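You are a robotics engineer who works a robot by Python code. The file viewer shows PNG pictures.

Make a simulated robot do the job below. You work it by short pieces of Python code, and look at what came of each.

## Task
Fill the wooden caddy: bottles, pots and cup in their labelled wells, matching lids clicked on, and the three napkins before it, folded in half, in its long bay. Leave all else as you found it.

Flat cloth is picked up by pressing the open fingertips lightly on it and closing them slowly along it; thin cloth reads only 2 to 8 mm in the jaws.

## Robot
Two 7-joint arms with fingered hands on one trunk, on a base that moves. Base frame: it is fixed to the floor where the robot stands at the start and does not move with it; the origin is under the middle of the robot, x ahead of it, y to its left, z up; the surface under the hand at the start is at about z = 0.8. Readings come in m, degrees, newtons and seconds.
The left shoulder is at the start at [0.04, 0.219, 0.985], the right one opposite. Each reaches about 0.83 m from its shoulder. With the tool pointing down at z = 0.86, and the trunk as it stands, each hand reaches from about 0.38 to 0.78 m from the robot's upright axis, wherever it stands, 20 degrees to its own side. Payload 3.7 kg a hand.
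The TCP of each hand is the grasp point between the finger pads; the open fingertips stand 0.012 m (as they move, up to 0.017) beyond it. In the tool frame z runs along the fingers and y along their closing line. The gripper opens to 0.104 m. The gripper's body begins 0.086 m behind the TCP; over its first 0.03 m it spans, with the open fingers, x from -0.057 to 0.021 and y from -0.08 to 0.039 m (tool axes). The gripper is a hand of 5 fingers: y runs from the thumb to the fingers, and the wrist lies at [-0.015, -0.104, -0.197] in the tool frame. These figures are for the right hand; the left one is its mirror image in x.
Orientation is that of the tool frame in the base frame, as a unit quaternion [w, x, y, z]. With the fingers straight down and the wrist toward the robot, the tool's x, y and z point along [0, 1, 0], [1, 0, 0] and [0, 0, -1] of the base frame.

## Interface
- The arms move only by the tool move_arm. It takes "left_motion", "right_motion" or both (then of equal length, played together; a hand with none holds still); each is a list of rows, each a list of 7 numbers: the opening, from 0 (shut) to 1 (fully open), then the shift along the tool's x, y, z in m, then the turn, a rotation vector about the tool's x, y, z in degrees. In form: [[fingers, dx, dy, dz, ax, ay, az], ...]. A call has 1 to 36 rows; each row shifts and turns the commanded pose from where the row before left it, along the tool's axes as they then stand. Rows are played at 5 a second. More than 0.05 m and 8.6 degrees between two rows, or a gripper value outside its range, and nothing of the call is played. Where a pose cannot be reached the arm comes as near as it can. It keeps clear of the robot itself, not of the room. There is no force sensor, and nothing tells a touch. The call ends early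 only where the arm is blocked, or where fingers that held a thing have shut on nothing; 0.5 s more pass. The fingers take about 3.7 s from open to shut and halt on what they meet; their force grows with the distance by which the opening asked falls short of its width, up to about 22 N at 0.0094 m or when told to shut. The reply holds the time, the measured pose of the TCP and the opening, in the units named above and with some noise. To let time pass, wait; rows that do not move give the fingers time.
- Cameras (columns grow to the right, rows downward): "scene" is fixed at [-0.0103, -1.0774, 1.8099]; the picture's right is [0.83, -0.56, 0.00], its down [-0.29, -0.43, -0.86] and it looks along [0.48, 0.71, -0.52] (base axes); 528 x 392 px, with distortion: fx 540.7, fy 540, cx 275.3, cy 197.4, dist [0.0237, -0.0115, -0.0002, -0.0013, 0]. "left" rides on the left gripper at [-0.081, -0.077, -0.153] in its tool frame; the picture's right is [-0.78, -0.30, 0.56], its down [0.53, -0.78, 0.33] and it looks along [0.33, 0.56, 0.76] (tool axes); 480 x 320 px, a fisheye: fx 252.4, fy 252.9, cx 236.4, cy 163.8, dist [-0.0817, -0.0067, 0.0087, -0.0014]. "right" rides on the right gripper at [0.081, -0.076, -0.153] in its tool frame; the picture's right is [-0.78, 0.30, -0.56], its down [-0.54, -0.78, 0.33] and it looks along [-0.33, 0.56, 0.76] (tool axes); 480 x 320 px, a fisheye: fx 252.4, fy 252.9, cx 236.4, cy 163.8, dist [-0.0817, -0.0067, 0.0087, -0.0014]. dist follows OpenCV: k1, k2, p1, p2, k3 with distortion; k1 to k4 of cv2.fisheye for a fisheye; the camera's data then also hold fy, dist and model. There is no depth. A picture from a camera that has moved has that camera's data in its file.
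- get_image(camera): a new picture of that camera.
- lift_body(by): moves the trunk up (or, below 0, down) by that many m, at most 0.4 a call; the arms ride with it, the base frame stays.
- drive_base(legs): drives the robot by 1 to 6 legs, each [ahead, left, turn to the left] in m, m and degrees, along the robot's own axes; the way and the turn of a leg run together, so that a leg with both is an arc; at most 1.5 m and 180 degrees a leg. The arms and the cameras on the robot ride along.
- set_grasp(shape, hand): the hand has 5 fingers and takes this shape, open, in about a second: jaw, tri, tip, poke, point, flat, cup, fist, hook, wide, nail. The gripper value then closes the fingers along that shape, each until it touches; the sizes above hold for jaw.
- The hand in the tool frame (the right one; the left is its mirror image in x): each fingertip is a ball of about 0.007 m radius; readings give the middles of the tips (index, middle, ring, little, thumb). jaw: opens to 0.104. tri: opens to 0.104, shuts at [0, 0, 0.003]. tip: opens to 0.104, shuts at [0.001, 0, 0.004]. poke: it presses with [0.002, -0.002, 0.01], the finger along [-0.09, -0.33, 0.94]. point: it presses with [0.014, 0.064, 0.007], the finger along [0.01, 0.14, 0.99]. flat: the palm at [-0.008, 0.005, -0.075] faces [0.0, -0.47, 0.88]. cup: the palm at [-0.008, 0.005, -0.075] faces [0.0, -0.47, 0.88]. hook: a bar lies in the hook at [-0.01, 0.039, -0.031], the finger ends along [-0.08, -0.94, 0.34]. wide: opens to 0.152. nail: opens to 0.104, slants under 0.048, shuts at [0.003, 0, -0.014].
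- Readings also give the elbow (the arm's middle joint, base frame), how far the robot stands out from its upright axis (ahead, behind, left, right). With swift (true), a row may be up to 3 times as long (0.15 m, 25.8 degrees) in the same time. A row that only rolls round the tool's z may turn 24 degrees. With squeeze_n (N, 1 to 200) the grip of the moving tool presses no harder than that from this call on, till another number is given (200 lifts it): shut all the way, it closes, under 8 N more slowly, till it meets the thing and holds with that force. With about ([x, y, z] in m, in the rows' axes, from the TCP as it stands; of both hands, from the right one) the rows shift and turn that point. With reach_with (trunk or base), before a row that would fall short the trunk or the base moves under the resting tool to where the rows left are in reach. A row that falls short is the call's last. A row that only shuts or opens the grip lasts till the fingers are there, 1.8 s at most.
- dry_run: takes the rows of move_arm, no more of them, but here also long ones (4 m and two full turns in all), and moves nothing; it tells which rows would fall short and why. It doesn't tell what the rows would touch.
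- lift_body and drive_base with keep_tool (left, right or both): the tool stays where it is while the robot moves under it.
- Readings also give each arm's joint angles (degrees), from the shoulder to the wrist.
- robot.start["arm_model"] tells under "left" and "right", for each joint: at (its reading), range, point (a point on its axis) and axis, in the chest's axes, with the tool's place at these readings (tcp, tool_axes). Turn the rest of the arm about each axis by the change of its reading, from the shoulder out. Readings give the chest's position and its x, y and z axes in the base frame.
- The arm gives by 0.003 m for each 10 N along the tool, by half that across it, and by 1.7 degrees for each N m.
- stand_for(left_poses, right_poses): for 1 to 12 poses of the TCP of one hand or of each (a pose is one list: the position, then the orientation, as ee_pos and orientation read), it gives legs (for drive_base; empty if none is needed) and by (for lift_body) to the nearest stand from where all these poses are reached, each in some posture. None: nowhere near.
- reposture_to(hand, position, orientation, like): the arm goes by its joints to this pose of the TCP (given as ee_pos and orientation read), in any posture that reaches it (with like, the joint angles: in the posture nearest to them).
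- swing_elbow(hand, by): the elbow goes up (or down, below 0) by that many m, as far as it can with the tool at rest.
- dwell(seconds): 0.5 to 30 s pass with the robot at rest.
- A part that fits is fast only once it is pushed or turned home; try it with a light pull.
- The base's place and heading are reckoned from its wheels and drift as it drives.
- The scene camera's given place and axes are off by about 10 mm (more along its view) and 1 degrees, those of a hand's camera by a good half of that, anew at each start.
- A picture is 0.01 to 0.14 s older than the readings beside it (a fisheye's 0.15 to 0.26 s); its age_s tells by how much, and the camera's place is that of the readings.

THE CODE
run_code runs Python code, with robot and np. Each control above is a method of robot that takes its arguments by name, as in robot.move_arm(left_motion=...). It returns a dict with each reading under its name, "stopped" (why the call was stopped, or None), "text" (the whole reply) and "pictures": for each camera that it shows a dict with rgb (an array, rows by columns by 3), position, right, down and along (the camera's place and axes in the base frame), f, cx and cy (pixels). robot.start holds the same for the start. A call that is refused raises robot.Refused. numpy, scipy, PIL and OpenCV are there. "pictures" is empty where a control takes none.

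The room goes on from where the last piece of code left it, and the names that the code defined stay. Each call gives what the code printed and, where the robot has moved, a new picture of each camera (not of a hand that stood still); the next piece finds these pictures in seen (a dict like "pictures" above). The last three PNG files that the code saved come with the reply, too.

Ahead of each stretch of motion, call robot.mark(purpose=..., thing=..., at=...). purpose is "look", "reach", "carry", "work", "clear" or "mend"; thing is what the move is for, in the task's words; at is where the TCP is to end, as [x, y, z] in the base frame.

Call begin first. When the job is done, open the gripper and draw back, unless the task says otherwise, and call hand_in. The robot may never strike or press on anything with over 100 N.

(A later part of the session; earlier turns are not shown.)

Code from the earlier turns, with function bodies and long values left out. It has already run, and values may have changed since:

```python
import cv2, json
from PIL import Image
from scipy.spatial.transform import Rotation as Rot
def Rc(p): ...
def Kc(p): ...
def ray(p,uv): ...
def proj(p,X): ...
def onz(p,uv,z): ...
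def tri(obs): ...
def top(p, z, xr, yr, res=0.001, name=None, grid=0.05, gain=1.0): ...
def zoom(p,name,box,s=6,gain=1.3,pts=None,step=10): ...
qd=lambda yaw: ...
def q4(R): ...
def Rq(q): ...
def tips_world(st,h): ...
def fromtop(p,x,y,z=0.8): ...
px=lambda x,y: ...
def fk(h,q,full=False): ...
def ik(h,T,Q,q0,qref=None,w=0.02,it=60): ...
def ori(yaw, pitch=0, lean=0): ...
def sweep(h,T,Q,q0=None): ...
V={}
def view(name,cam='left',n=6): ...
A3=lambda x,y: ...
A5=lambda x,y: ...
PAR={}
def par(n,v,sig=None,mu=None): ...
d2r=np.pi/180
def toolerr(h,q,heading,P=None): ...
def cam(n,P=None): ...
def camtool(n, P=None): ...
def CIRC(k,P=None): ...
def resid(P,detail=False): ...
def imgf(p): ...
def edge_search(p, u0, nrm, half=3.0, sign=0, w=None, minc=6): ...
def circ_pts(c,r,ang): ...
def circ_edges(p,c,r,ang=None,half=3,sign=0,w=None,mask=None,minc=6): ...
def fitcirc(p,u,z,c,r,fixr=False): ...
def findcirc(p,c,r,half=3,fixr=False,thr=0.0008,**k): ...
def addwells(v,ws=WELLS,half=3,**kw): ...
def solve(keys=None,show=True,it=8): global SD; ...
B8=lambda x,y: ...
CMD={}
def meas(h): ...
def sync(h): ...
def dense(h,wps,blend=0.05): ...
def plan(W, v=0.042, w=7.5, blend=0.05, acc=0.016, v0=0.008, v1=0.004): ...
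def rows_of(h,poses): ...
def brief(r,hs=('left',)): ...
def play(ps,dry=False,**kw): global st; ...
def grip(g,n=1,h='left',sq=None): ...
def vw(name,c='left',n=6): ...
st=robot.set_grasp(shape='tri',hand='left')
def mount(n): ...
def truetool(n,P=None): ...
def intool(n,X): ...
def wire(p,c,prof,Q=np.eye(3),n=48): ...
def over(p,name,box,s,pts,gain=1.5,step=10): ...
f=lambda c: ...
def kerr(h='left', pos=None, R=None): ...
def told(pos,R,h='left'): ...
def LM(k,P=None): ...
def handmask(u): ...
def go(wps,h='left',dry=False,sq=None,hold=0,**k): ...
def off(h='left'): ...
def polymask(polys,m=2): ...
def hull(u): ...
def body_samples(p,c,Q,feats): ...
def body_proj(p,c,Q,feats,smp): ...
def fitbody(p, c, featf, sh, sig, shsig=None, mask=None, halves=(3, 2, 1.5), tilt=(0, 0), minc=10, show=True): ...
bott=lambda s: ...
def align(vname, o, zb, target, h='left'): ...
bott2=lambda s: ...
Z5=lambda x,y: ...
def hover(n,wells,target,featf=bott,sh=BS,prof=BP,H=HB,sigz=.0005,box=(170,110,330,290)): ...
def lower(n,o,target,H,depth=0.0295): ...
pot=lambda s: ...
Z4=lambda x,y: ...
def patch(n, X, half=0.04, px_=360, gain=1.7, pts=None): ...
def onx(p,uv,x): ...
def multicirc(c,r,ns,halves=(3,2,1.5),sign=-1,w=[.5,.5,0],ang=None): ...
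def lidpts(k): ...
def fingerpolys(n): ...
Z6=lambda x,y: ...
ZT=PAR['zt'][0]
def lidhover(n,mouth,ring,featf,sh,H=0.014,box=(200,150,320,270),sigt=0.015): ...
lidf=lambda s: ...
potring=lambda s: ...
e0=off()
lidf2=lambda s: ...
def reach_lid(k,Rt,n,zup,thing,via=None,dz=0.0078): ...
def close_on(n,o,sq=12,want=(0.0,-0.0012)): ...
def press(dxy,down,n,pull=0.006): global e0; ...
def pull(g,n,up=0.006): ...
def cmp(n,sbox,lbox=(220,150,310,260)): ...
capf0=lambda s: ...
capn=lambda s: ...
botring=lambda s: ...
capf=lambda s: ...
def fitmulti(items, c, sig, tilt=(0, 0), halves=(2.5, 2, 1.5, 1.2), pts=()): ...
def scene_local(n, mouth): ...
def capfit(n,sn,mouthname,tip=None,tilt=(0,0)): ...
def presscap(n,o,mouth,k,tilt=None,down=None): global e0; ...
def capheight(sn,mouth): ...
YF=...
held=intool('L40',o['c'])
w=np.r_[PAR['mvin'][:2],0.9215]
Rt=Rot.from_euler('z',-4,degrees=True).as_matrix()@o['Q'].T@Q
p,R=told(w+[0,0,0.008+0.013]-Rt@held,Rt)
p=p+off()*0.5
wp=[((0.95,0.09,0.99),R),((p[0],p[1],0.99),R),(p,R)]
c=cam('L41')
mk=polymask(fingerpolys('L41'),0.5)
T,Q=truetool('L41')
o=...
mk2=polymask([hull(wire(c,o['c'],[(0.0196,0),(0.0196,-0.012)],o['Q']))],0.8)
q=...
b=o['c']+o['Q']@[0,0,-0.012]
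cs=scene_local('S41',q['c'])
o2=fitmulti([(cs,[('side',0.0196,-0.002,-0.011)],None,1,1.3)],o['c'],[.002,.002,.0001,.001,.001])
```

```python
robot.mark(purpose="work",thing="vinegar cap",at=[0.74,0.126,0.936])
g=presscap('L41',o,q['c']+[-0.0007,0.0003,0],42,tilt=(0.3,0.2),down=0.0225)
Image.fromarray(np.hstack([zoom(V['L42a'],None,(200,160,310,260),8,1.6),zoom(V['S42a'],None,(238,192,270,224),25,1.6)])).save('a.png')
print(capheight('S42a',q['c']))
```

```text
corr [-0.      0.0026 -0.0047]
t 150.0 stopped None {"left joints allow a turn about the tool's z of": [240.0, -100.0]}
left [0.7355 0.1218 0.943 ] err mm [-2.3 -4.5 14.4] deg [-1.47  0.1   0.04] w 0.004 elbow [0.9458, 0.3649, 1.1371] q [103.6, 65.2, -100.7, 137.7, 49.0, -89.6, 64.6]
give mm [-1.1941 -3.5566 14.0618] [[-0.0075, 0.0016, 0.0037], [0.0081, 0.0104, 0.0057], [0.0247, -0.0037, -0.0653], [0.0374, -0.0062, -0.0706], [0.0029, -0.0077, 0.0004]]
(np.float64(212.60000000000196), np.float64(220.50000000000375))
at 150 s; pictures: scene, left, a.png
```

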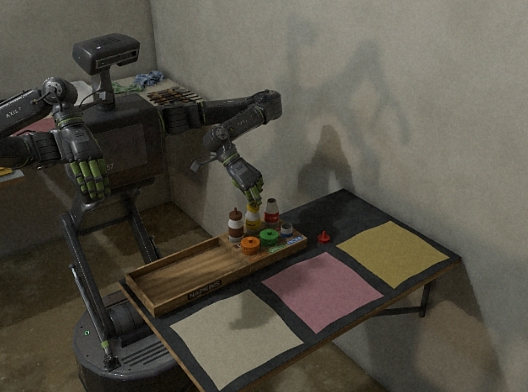

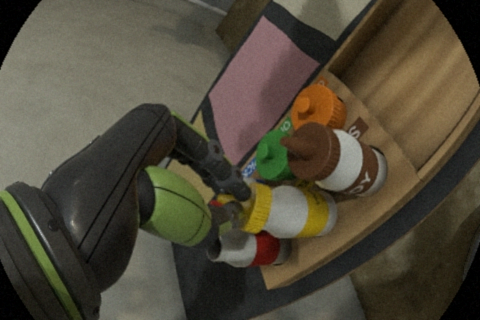

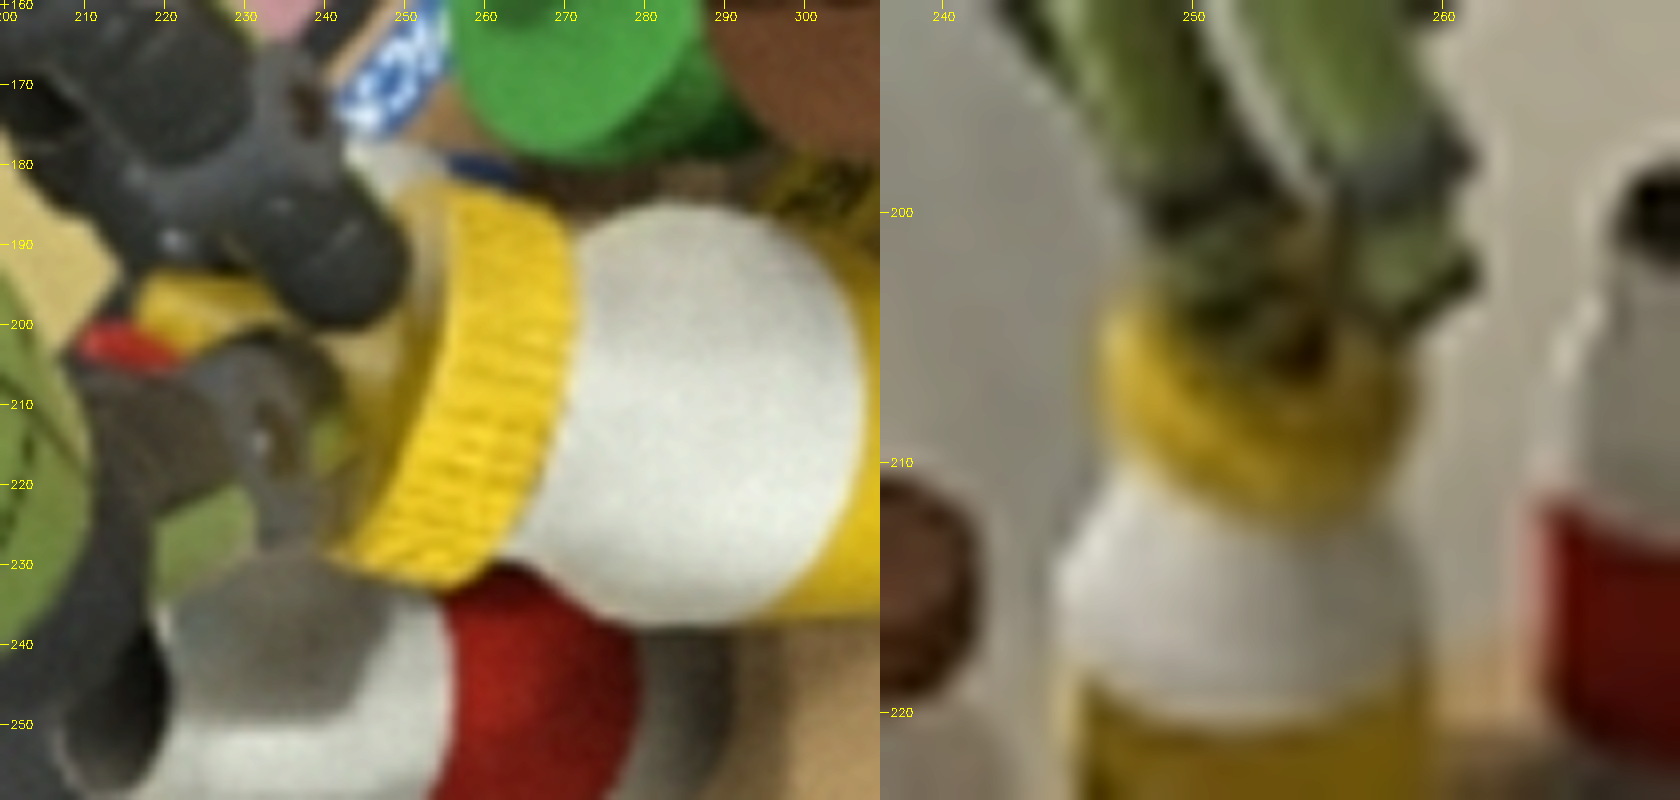

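```python
robot.mark(purpose="mend",thing="vinegar cap",at=[0.738,0.125,0.958])
p0,R=CMD['left'];go([(p0+[0,0,0.029],R)],v=0.006,hold=2)
print('give mm',(e0-off())*1000,st['left_fingertips'])
c=vw('L43');cs=vw('S43','scene',12)
Image.fromarray(np.hstack([zoom(V['L43'],None,(200,160,330,260),8,1.6),zoom(V['S43'],None,(238,190,270,222),25,1.6)])).save('a.png')
```

```text
t 151.5 stopped None {"left joints allow a turn about the tool's z of": [230.0, -100.0]}
left [0.7378 0.1258 0.9575] err mm [ 0.  -0.5 -0.1] deg [-0.06 -0.01 -0.05] w 0.003 elbow [0.9472, 0.3671, 1.1429] q [105.7, 65.4, -98.5, 137.5, 53.8, -91.3, 62.3]
give mm [ 1.1059  0.4434 -0.4382] [[-0.0075, 0.0016, 0.0037], [0.0078, 0.0098, 0.005], [0.0255, -0.0048, -0.0655], [0.0374, -0.0062, -0.0706], [0.0011, -0.009, 0.0028]]
at 152 s; pictures: scene, left, a.png
```

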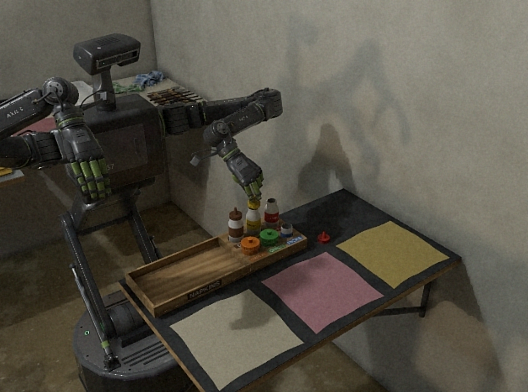

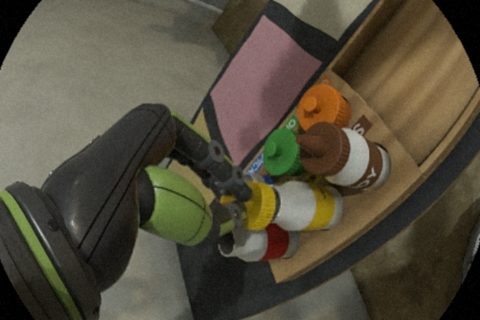

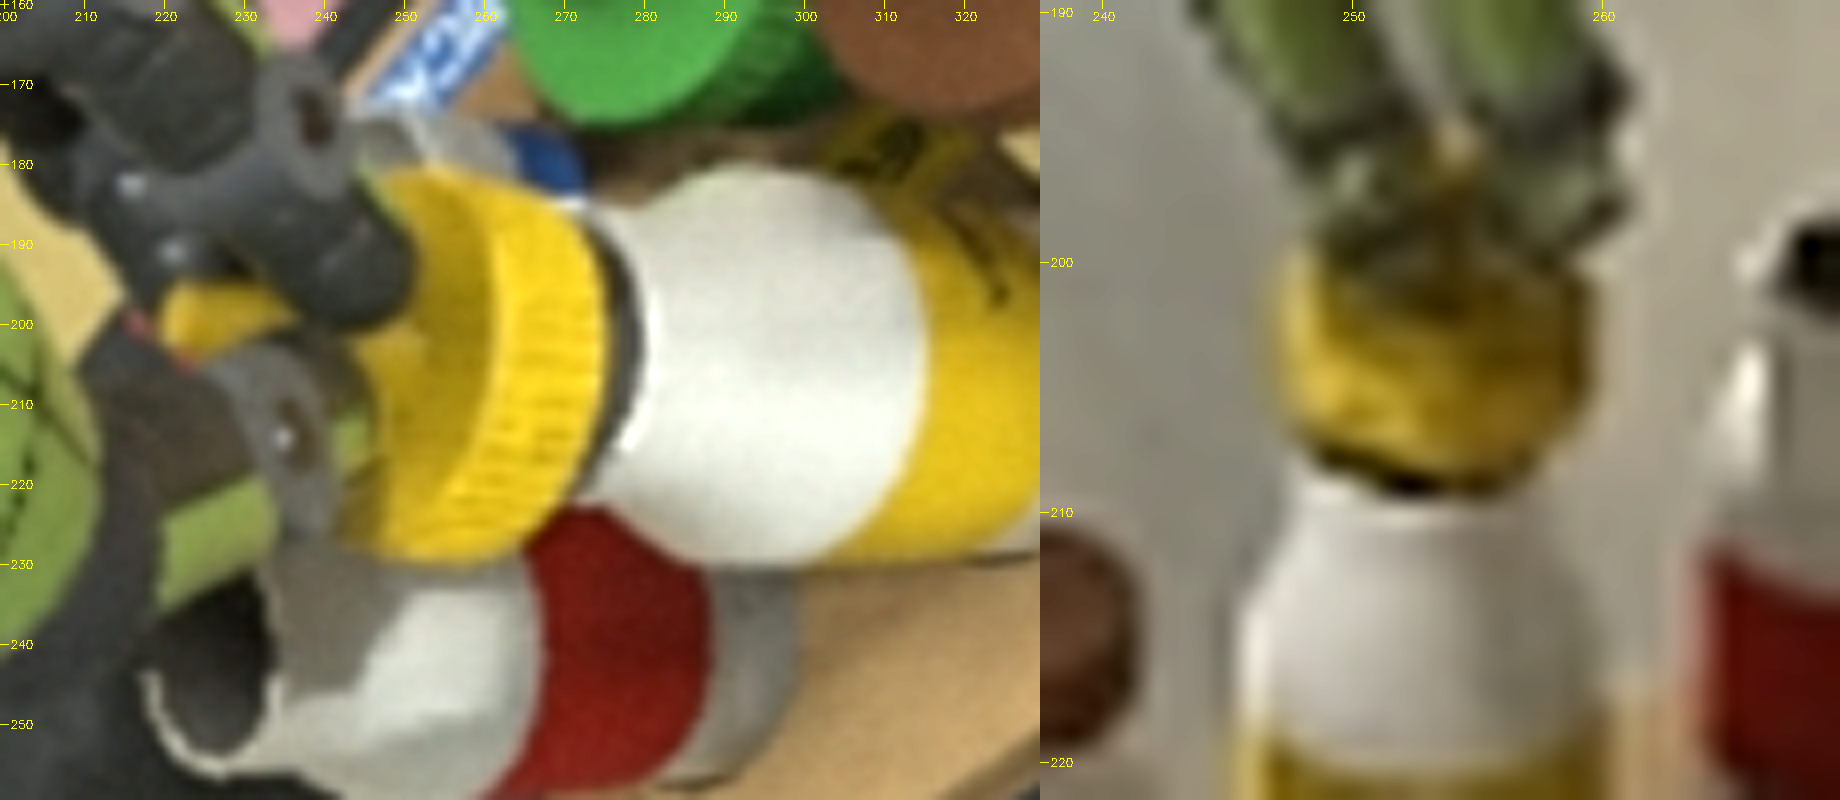

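```python
def capfit2(n,sn,mouth,tilt,tip=None,colw=[.5,.5,-0.9],sigz=0.0015):
    c=cam(n);T,Q=truetool(n);mk=polymask(fingerpolys(n),0.5);pts=[] if tip is None else [(c,np.array([0,0,0.0235]),np.array(tip),0.7)]
    F=[('ring',0.0197,-0.012,'near',-1,colw),('ring',0.0193,0,'near'),('side',0.0196,-0.002,-0.011)]
    o=fitmulti([(c,F,mk,1,3)],T+Q@held,[.002,.002,sigz,.2,.2],tilt,pts=pts,halves=(3,2.5,2,1.5,1.2))
    mk2=polymask(fingerpolys(n)+[hull(wire(c,o['c'],[(0.0196,0),(0.0196,-0.012)],o['Q']))],0.8);cs=cam(sn)
    BF=[('ring',0.0142,0,'near',1)]+botring(0)+[('side',0.0234,-0.037,-0.066)]
    SF=[('ring',0.0234,-0.0359,'near',-1,[0,0,1.]),('ring',0.0234,-0.0685,'near',1,[0,0,1.]),('side',0.0234,-0.037,-0.066)]
    q=fitmulti([(c,BF,mk2,1,3)],mouth,[.003,.003,.0005,.03,.03],halves=(3,2,1.5,1.2))
    qs=fitmulti([(cs,SF,None,1,1.3)],q['c'],[.002,.002,.002,1e-4,1e-4],q['tilt']);cs['position']=cs['position']-(qs['c']-q['c'])
    o2=fitmulti([(c,F,mk,1,2),(cs,[('side',0.0196,-0.002,-0.011)],None,1.5,1.3)],o['c'],[.003,.003,.003,.2,.2],o['tilt'],pts=pts)
    for nm,o_ in (('hand',o),('both',o2)): print(nm,'bottom-mouth mm',np.round((o_['c']+o_['Q']@[0,0,-0.012]-q['c'])*1e3,1),'in tool',intool(n,o_['c']))
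    CAPW=[(0.0196,0),(0.0196,-0.012),(0.003,0.0235)];u=np.int32(proj(cs,o2['c'])[0]);v=np.int32(proj(c,o2['c'])[0])
    im1=over(c,None,(v[0]-38,v[1]-38,v[0]+52,v[1]+37),11,np.vstack([wire(c,o2['c'],CAPW,o2['Q'],32),wire(c,q['c'],[(0.0142,0)],q['Q'],20)]),1.6)
    im2=over(cs,None,(u[0]-14,u[1]-11,u[0]+15,u[1]+22),25,np.vstack([wire(cs,o2['c'],CAPW[:2],o2['Q']),wire(cs,q['c'],[(0.016,0),(0.0234,-0.0359)],q['Q'])]))
    Image.fromarray(np.hstack([im1,im2])).save('a.png');return o,o2,q
vw('S43','scene',20)
o,o2,q=capfit2('L43','S43',(0.74,0.1263,0.9213),(0.12,0.12),tip=(221.5,198.5))
```

```text
pos [0.7405 0.1273 0.942 ] tilt [8.3 3.9] sd [0.44 0.28 0.6 ] [0.6 0.7] n [44] med 0.28
pos [0.7381 0.1263 0.9211] tilt [0.2 0.1] sd [0.32 0.24 0.44] [0.2 0.2] n [57] med 0.13
pos [0.7377 0.1273 0.922 ] tilt [0.2 0.1] sd [0.87 1.42 1.13] [0. 0.] n [46] med 0.15
pos [0.7417 0.1265 0.9404] tilt [8.6 4.4] sd [0.19 0.13 0.35] [0.6 0.7] n [45, 8] med 0.23
hand bottom-mouth mm [1.6 2.8 9. ] in tool [-0.0031 -0.0025  0.0163]
both bottom-mouth mm [2.7 2.  7.5] in tool [-0.0025 -0.0018  0.0182]
at 152 s; pictures: a.png
```

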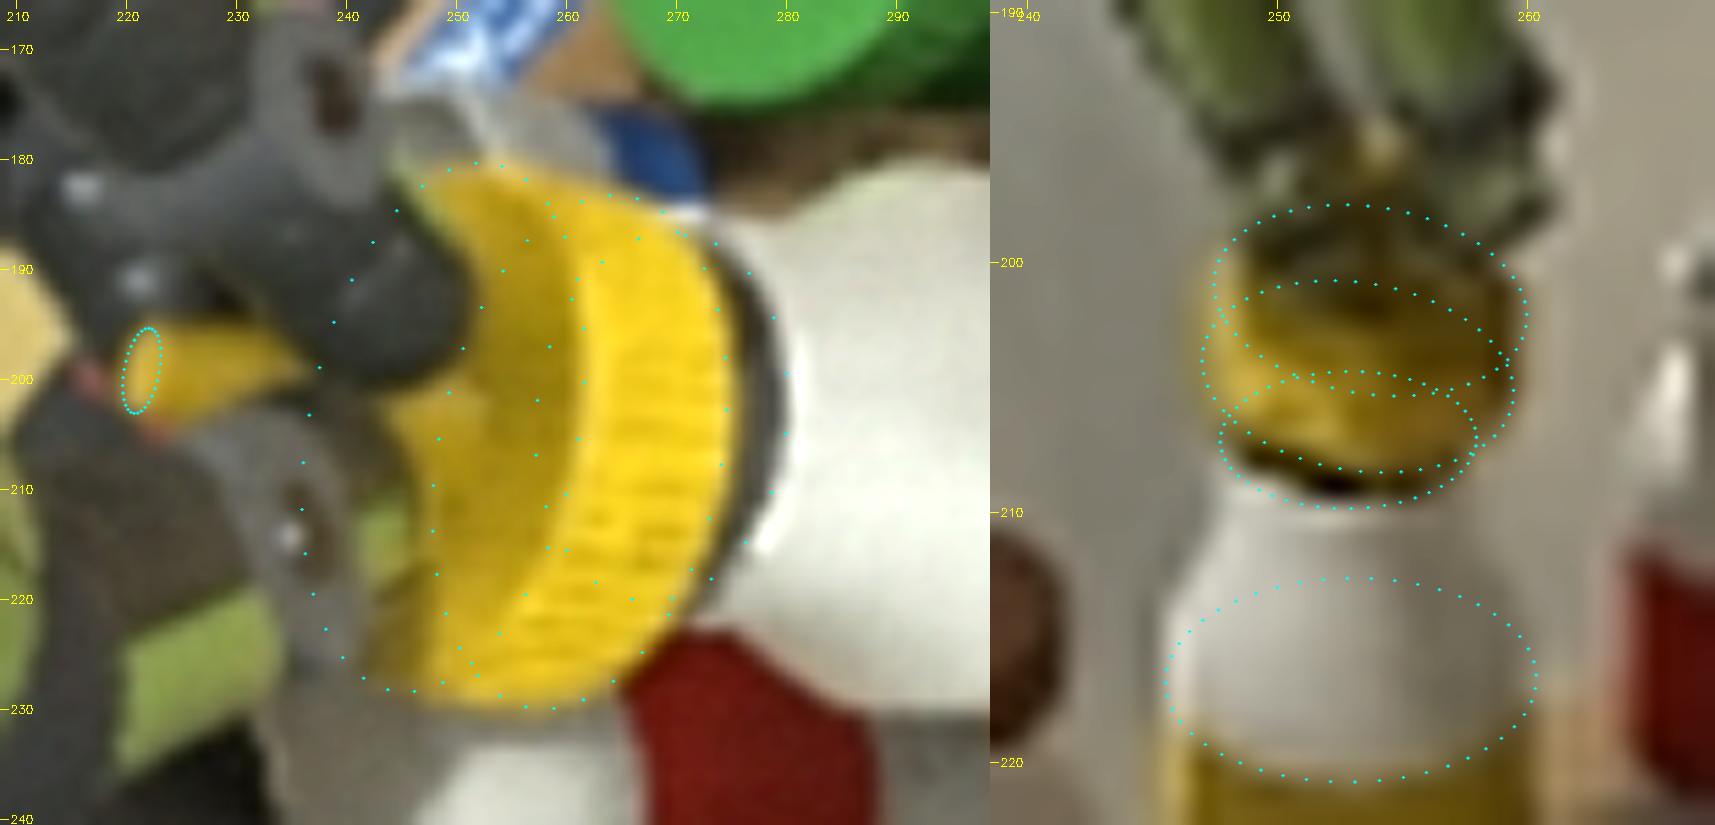

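```python
def hoverto(n,o,mouth,dz,yaw=0,v=0.006):
    T,Q=truetool(n);dR=Rot.from_euler('z',yaw,degrees=True).as_matrix()@o['Q'].T;b=o['c']+o['Q']@[0,0,-0.012]
    Tn=np.array(mouth)+[0,0,dz]+dR@(T-b);p=CMD['left'][0]+Tn-T;R=dR@CMD['left'][1];print('corr',Tn-T)
    go([(p,R)],dry=True);go([(p,R)],v=v,w=4,hold=2)
om=dict(c=(o['c']*0.6+o2['c']*0.4),Q=o['Q']);held=intool('L43',om['c'])
hoverto('L43',om,q['c'],0.0035,yaw=10)
vw('L44');vw('S44','scene',20);print(st['left_fingertips'])
o,o2,q=capfit2('L44','S44',q['c'],(0,0),tip=(221.5,198.5),sigz=0.001)
```

```text
corr [-0.0042  0.0009 -0.005 ]
4 rows: every row is in reach
left fingertips at the last pose, as now bent (base frame): [[0.728, 0.123, 0.947], [0.744, 0.119, 0.953], [0.725, 0.145, 1.02], [0.733, 0.149, 1.03], [0.733, 0.136, 0.949]]
t 153.2 stopped None {"left joints allow a turn about the tool's z of": [250.0, -80.0]}
left [0.7335 0.1272 0.9528] err mm [-0.1 -0.   0.2] deg [-0.08 -0.21  0.12] w 0.0005 elbow [0.9239, 0.326, 1.1468] q [104.1, 57.0, -103.1, 140.5, 43.9, -105.0, 79.3]
[[-0.0083, 0.0003, 0.0027], [0.0078, 0.0098, 0.005], [0.0255, -0.0048, -0.0655], [0.0374, -0.0062, -0.0706], [0.0022, -0.0077, 0.0014]]
pos [0.7394 0.1262 0.9373] tilt [ 0.7 -2.3] sd [0.54 0.28 0.52] [0.5 0.7] n [44] med 0.24
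pos [0.7384 0.1262 0.9208] tilt [0.5 0.2] sd [0.45 0.31 0.43] [0.3 0.3] n [45] med 0.18
pos [0.738  0.1274 0.9218] tilt [0.5 0.2] sd [0.87 1.42 1.13] [0. 0.] n [45] med 0.19
pos [0.7399 0.126  0.9368] tilt [ 0.7 -2.2] sd [0.21 0.12 0.28] [0.5 0.7] n [44, 11] med 0.19
hand bottom-mouth mm [1.5 0.1 4.5] in tool [-0.0018 -0.0014  0.0171]
both bottom-mouth mm [ 2.  -0.1  4.1] in tool [-0.0016 -0.0011  0.0177]
at 153 s; pictures: scene, left, a.png
```

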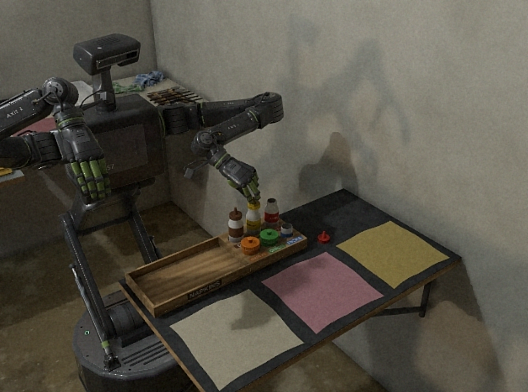

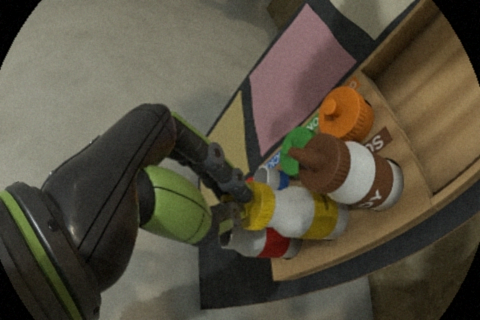

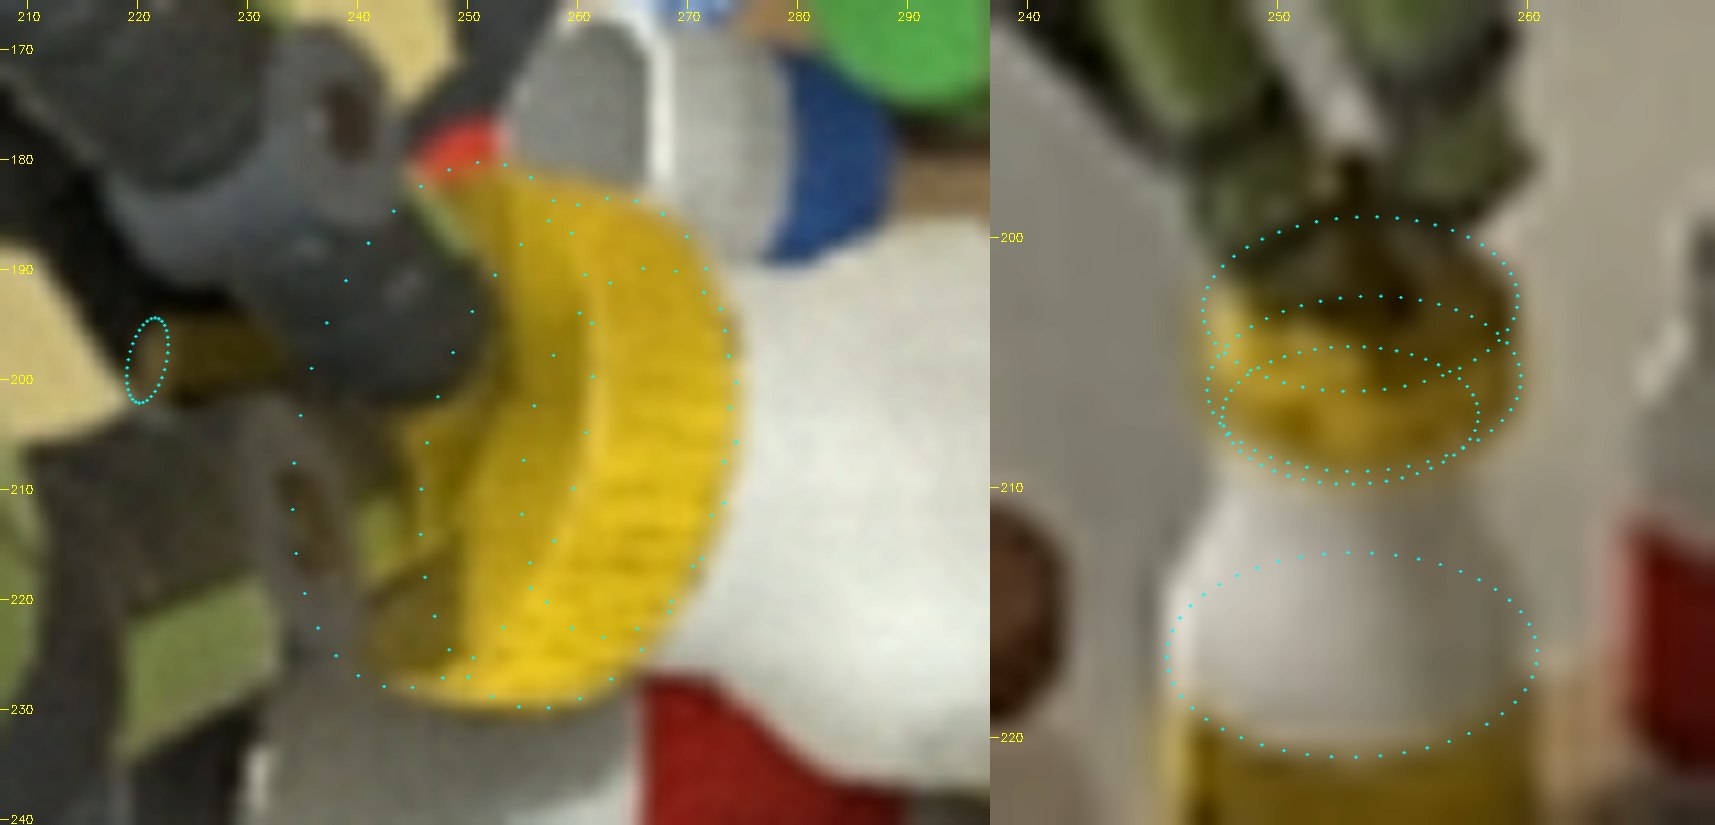

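```python
robot.mark(purpose="work",thing="vinegar cap",at=[0.734,0.127,0.936])
om=dict(c=(o['c']+o2['c'])/2,Q=cv2.Rodrigues(np.array([0.5,-1.5,0])*d2r)[0]);b=om['c']+o['Q']@[0,0,-0.012];om['c']=b-om['Q']@[0,0,-0.012]
e0=off();p,R=align('L44',om,-0.012,q['c']+[0,0,0.002]);print('corr',p-CMD['left'][0])
go([(p,R),(p-[0,0,0.008],R)],v=[0.002,0.003],blend=0.0005,hold=2)
print('give mm',(e0-off())*1000,st['left_fingertips'])
vw('L45');vw('S45','scene',20);held=intool('L44',om['c'])
o,o2,q=capfit2('L45','S45',q['c'],(0,0),sigz=0.002)
```

```text
corr [-0.001   0.0002 -0.0021]
t 154.9 stopped None {"left joints allow a turn about the tool's z of": [250.0, -70.0]}
left [0.7321 0.127  0.9426] err mm [-0.5 -0.5  0.1] deg [-0.1  -0.23  0.12] w 0.0003 elbow [0.9259, 0.329, 1.14] q [102.4, 57.7, -103.6, 140.8, 41.8, -103.6, 80.7]
give mm [-0.3944 -0.4375 -0.0575] [[-0.0083, -0.0012, 0.0018], [0.0086, 0.0107, 0.0065], [0.0255, -0.0048, -0.0655], [0.0374, -0.0062, -0.0706], [0.004, -0.0082, 0.0022]]
pos [0.7389 0.1268 0.9269] tilt [4.4 1. ] sd [0.55 0.26 0.56] [0.6 0.7] n [47] med 0.15
pos [0.7406 0.1262 0.9206] tilt [1.  1.5] sd [0.44 0.29 0.42] [0.3 0.3] n [44] med 0.13
pos [0.7398 0.1278 0.9218] tilt [1.  1.5] sd [0.88 1.42 1.14] [0. 0.] n [46] med 0.23
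pos [0.74   0.1263 0.926 ] tilt [4.6 1.3] sd [0.24 0.12 0.31] [0.5 0.7] n [47, 10] med 0.18
hand bottom-mouth mm [-1.9  1.5 -5.6] in tool [-0.0005 -0.0021  0.0175]
both bottom-mouth mm [-0.9  1.1 -6.5] in tool [ 0.     -0.0017  0.0188]
at 155 s; pictures: scene, left, a.png
```

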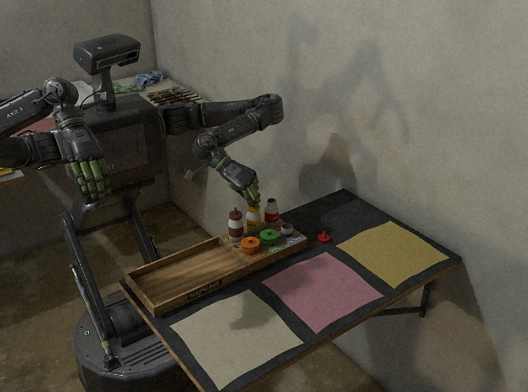

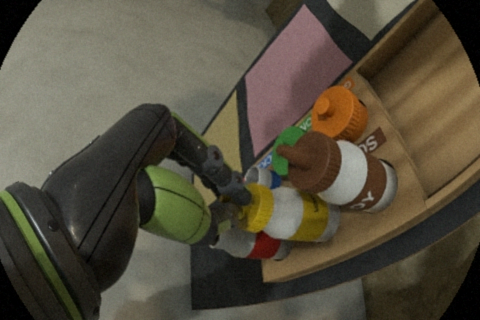

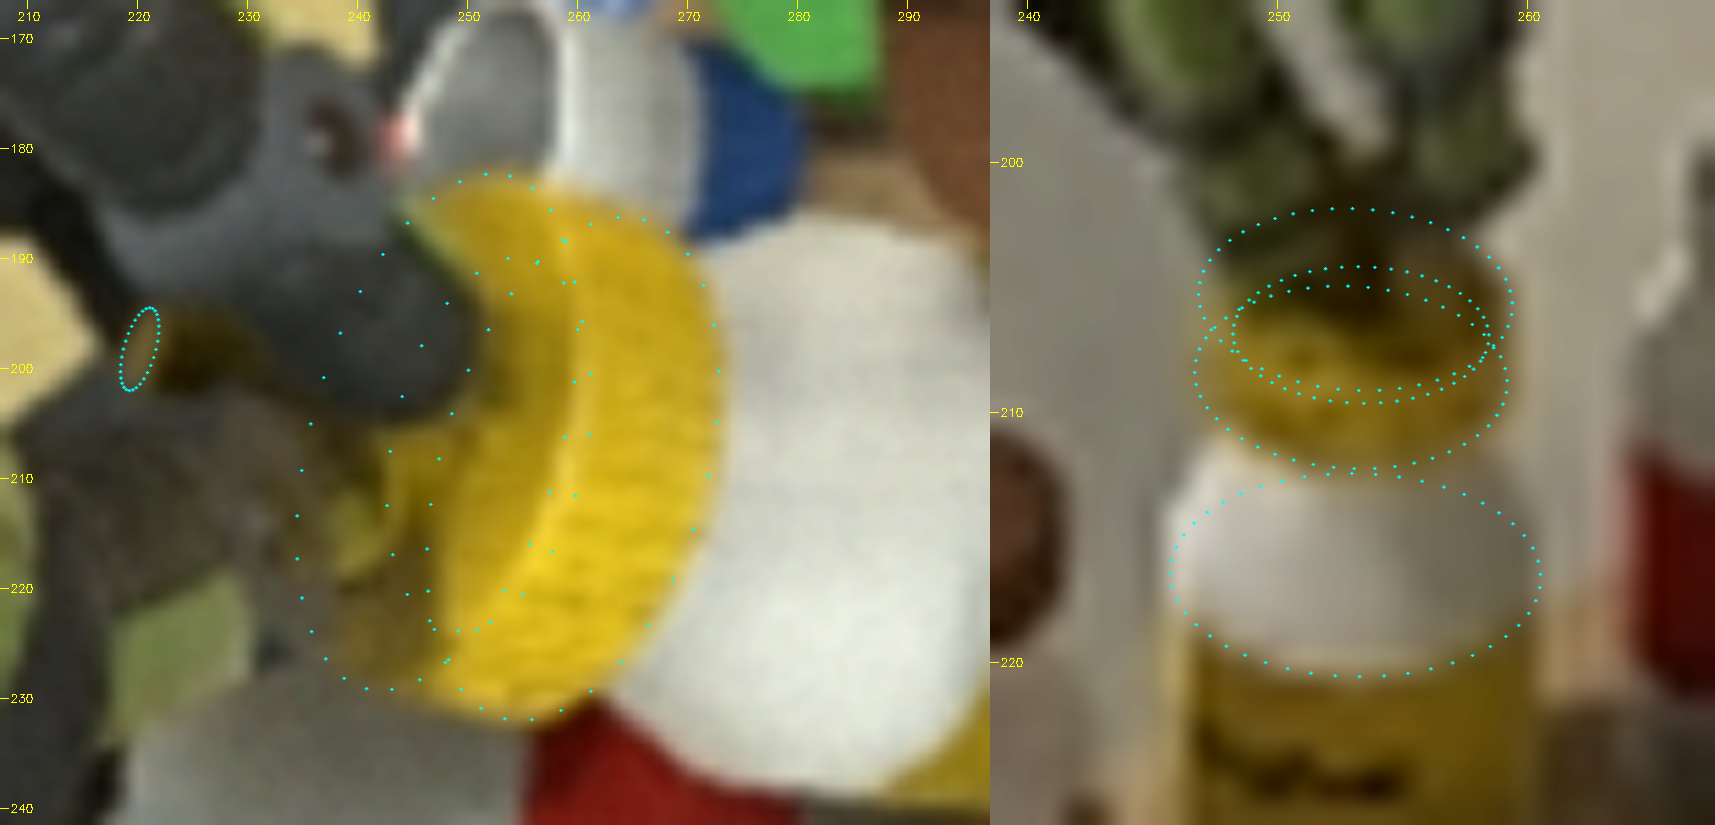

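```python
p0,R=CMD['left'];go([(p0-[0,0,0.0135],R)],v=0.0035,hold=2)
g=(e0-off());print('give mm',g*1000,st['left_fingertips']);g=g[2]
vw('L46a');vw('S46a','scene',20)
o,o2,q=capfit2('L46a','S46a',q['c'],(0.03,0),sigz=0.003)
```

```text
t 156.4 stopped None {"left joints allow a turn about the tool's z of": [260.0, -70.0]}
left [0.7308 0.1269 0.9385] err mm [-1.8 -0.6  9.5] deg [-1.03 -0.44  0.17] w 0.0005 elbow [0.925, 0.326, 1.1359] q [101.1, 57.4, -104.2, 140.9, 39.6, -103.8, 81.6]
give mm [-1.6944 -0.5375  9.3425] [[-0.0077, -0.0025, 0.0016], [0.0086, 0.0121, 0.0058], [0.0255, -0.0048, -0.0655], [0.0374, -0.0062, -0.0706], [0.0049, -0.0061, 0.0006]]
pos [0.7379 0.1253 0.9245] tilt [2.7 1.3] sd [0.63 0.33 0.63] [0.5 0.8] n [45] med 0.17
pos [0.7395 0.125  0.9205] tilt [1.1 1.4] sd [0.49 0.32 0.46] [0.3 0.3] n [40] med 0.19
pos [0.7389 0.1262 0.9214] tilt [1.1 1.4] sd [0.88 1.42 1.14] [0. 0.] n [47] med 0.21
pos [0.7387 0.1249 0.9238] tilt [2.9 1.8] sd [0.22 0.12 0.3 ] [0.5 0.7] n [46, 11] med 0.17
hand bottom-mouth mm [-1.8  0.9 -7.9] in tool [ 0.0001 -0.0007  0.0162]
both bottom-mouth mm [-1.1  0.5 -8.7] in tool [ 0.0004 -0.0003  0.0173]
at 156 s; pictures: scene, left, a.png
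```

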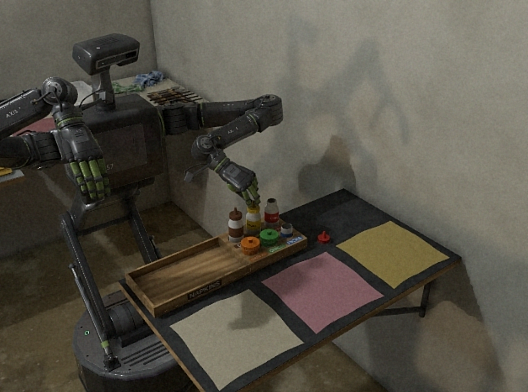

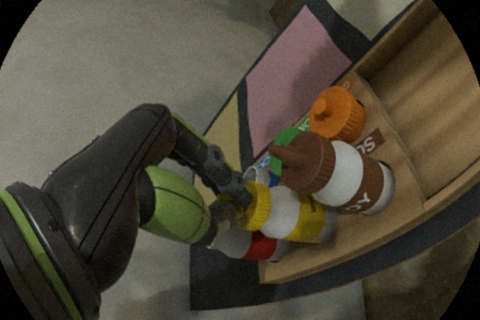

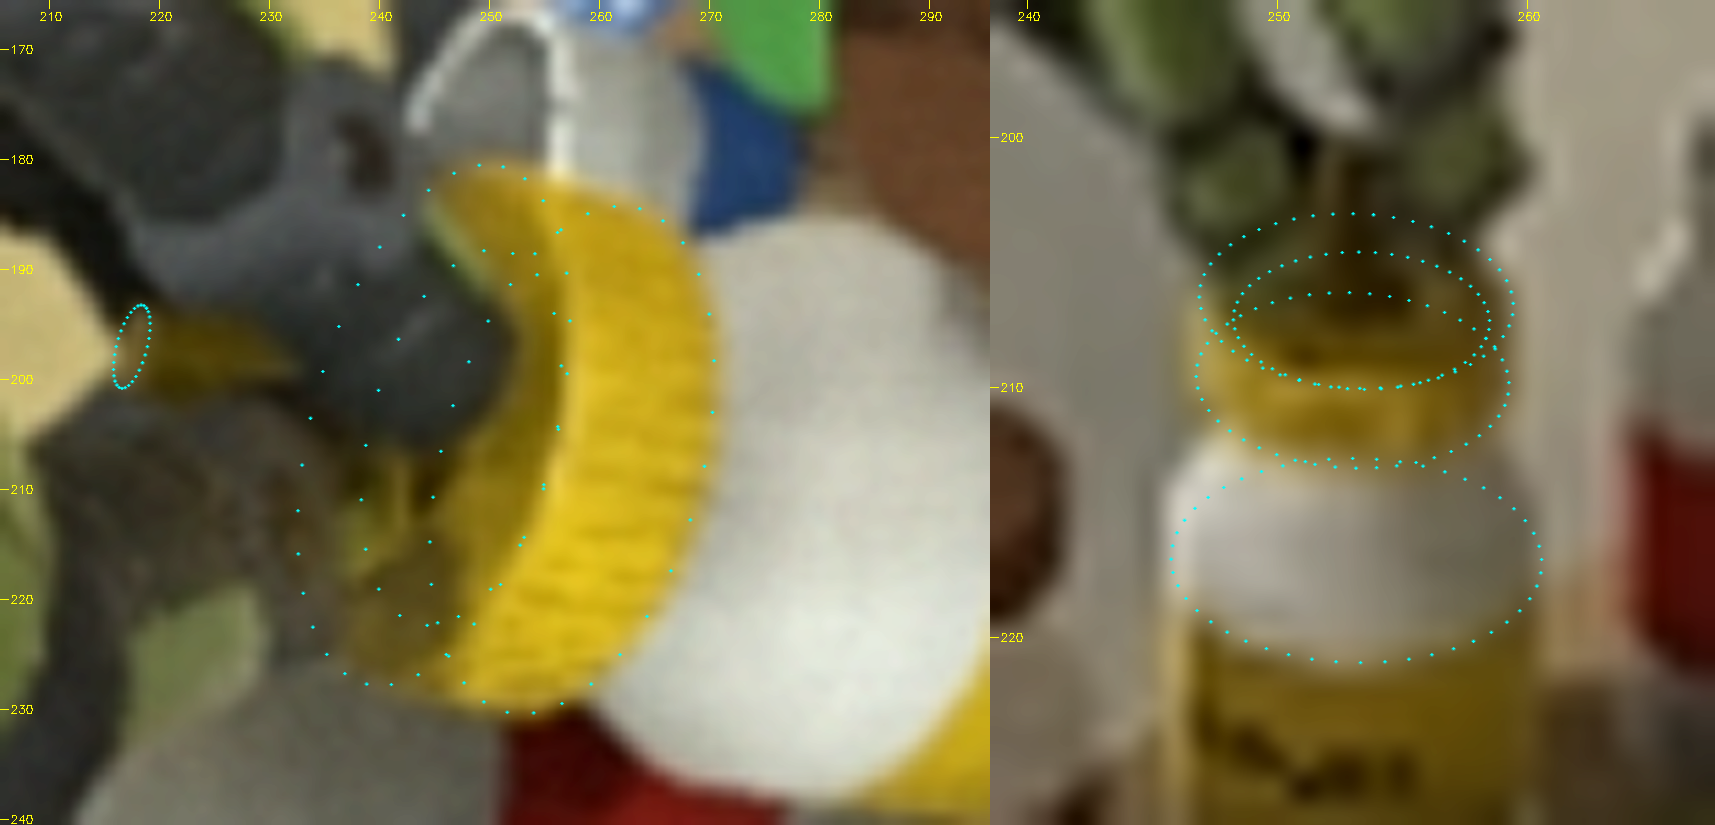

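```python
pull(g,46);cmp(46,(236,194,272,236),(220,150,340,260))
for n in ('S45','S46a','S46b'): print(n,capheight(n,q['c']))
```

```text
t 157.3 stopped None {"left joints allow a turn about the tool's z of": [250.0, -80.0]}
left [0.7323 0.1267 0.9439] err mm [-0.3 -0.8 -0.4] deg [-0.15  0.14  0.19] w 0.001 elbow [0.927, 0.3299, 1.139] q [102.1, 58.0, -102.8, 140.8, 42.1, -103.6, 80.4]
give mm [-0.1944 -0.7375 -0.6   ] [[-0.0077, -0.0025, 0.0016], [0.0089, 0.0117, 0.0057], [0.0255, -0.0048, -0.0655], [0.0374, -0.0062, -0.0706], [0.003, -0.0063, 0.0011]]
S45 (np.float64(212.5000000000017), np.float64(220.55000000000354))
S46a (np.float64(213.3000000000019), np.float64(221.3000000000037))
S46b (np.float64(212.0500000000016), np.float64(219.60000000000332))
at 157 s; pictures: scene, left, a.png, b.png
```

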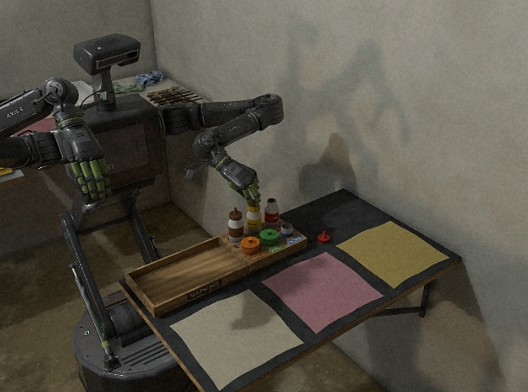

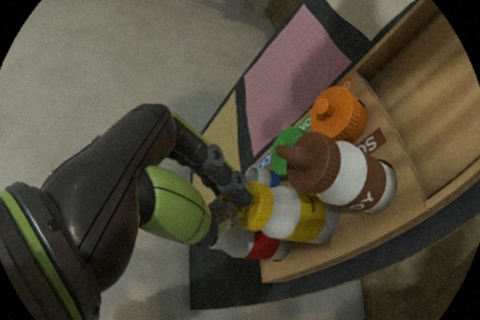

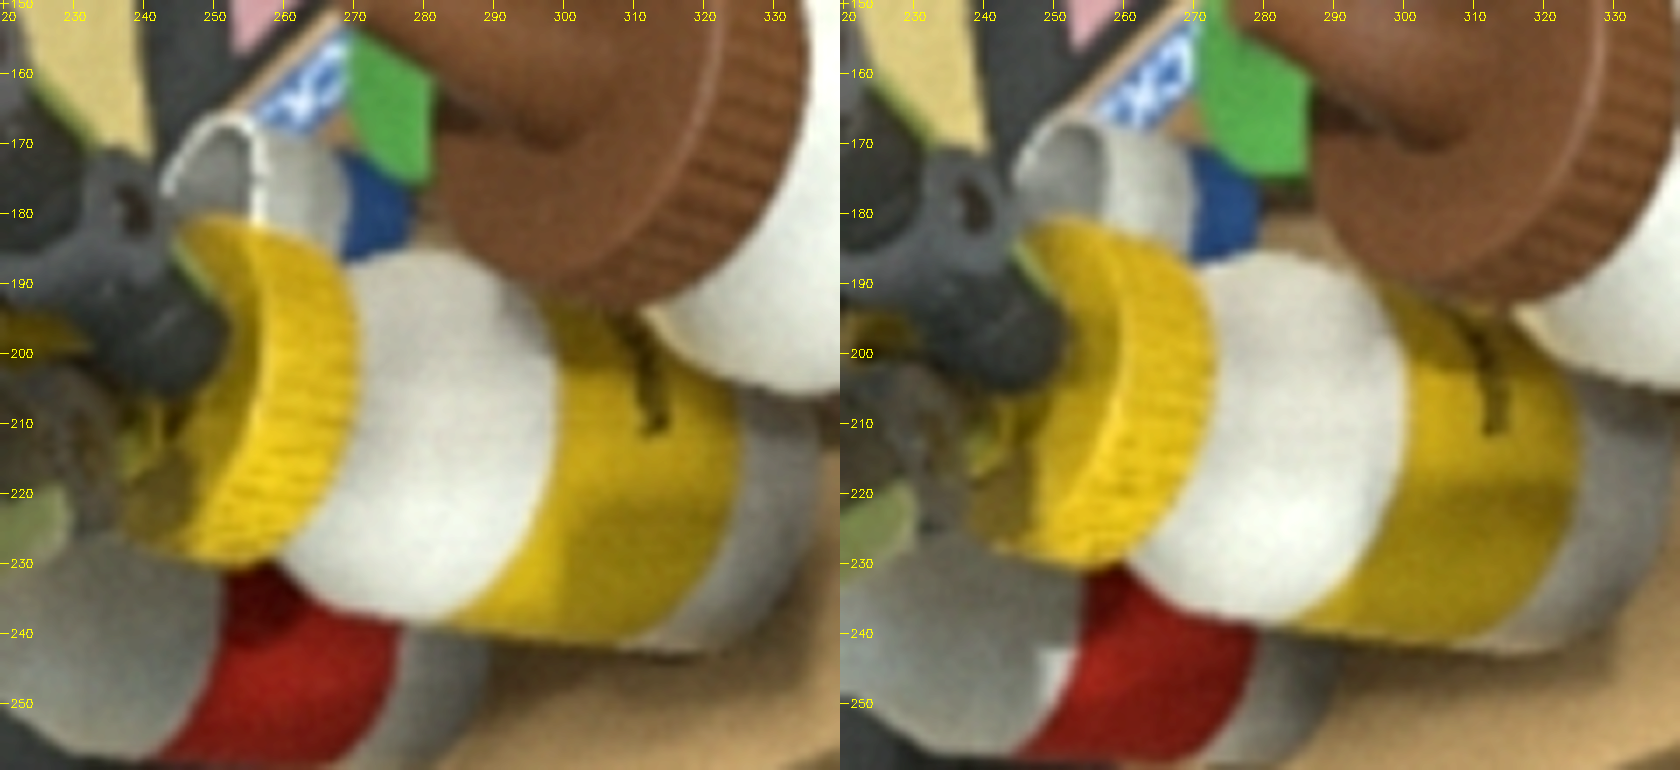

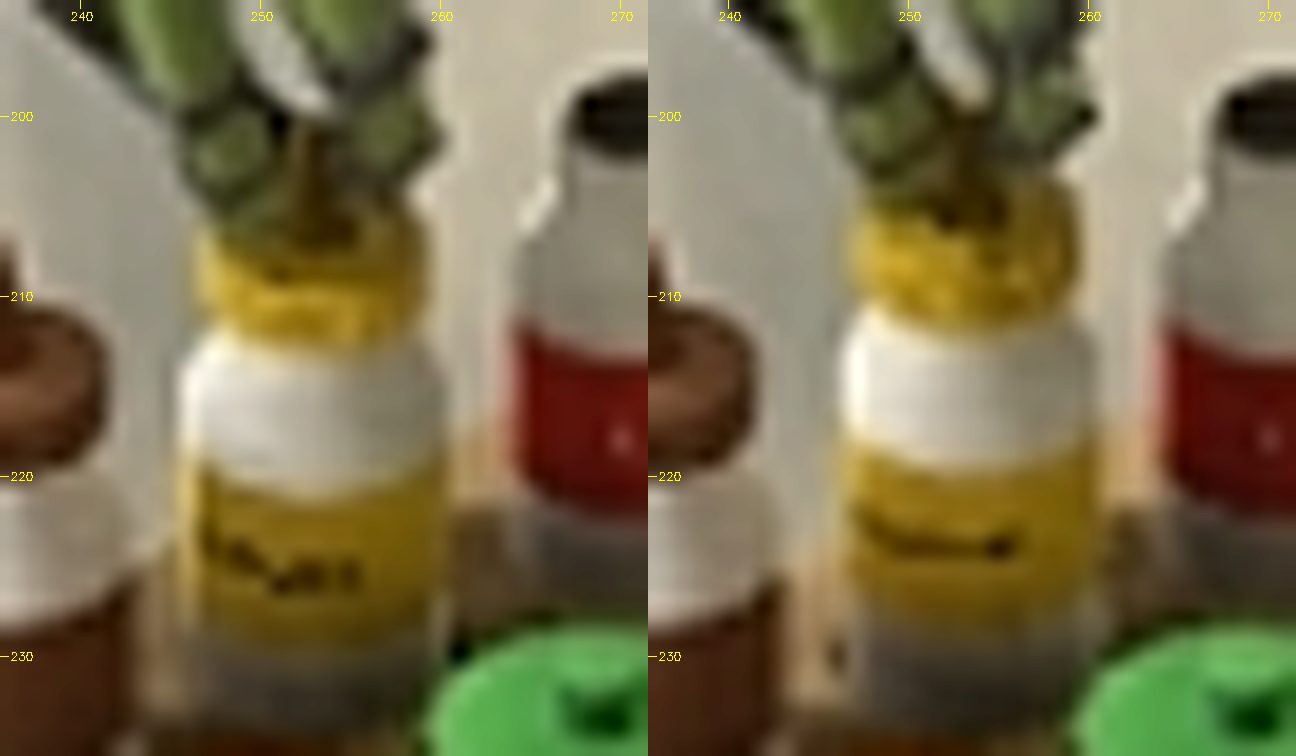

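```python
p0,R=CMD['left']
go([(p0-[0,0,0.0045],R)],v=0.004)
robot.mark(purpose="clear",thing="vinegar cap",at=[0.733,0.127,0.99])
grip(0.24)
y=np.array([0.9257,0.0012]);robot.mark(purpose="reach",thing="chilli cap",at=[0.926,0.001,0.827])
Rt=ori(-80);p,R=told(np.r_[y,ZT+0.0142]-Rt@[0.0005,0.0,0.015],Rt);p0=CMD['left'][0]
wp=[((p0[0],p0[1],0.985),None,0.3),((p[0]-0.01,p[1]+0.005,0.96),R,0.3),(p,R,None)]
go(wp,blend=[0.025,0.05],v=[0.03,0.042,0.025],hold=2)
c=vw('L47');print(st['left_fingertips'])
o=fitmulti([(c,[('ring',0.0197,-0.012,'near',-1,[1,-.5,-.5]),('ring',0.0196,0,'far',-1,[1,-.5,-.5]),('side',0.0196,-0.002,-0.011)],polymask(fingerpolys('L47'),0.5),1,4)],np.r_[y,ZT+0.0142],[.003,.003,.0005,.002,.002],halves=(4,2.5,1.5));print(intool('L47',o['c']))
over(c,'a.png',(190,150,300,250),9,wire(c,o['c'],[(0.0196,0),(0.0196,-0.012),(0.003,0.0235)],o['Q'],24),1.8);
```

```text
t 158.2 stopped None {"left joints allow a turn about the tool's z of": [260.0, -70.0]}
left [0.7315 0.1272 0.9411] err mm [-1.1 -0.3  1.3] deg [-0.15  0.14  0.19] w 0.0008 elbow [0.9258, 0.3289, 1.1381] q [101.5, 57.9, -103.0, 140.9, 41.4, -103.6, 80.8]
t 159.7 stopped None {"left joints allow a turn about the tool's z of": [260.0, -70.0]}
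left [0.7323 0.1268 0.94  ] err mm [-0.3 -0.7  0.2] deg [-0.15  0.14  0.19] w 0.0253 elbow [0.9271, 0.3289, 1.1371] q [101.4, 57.9, -103.1, 140.8, 41.3, -103.5, 80.7]
t 162.9 stopped None {"left joints allow a turn about the tool's z of": [80.0, -130.0]}
left [0.9257 0.0029 0.8242] err mm [0.4 0.5 0.1] deg [-0.2   0.15 -0.13] w 0.0325 elbow [0.9592, 0.3921, 1.095] q [87.3, 71.1, -101.7, 85.4, 71.0, -42.2, 31.5]
[[-0.0091, 0.0226, 0.0037], [0.0079, 0.0228, 0.004], [0.0253, -0.0073, -0.0548], [0.0368, -0.0093, -0.0624], [-0.0001, -0.0237, 0.0038]]
pos [0.9258 0.0025 0.8111] tilt [ 0. -0.] sd [0.17 0.15 0.32] [0.1 0.1] n [37] med 0.15
[ 0.0004 -0.001   0.0154]
at 163 s; pictures: scene, left, a.png
```

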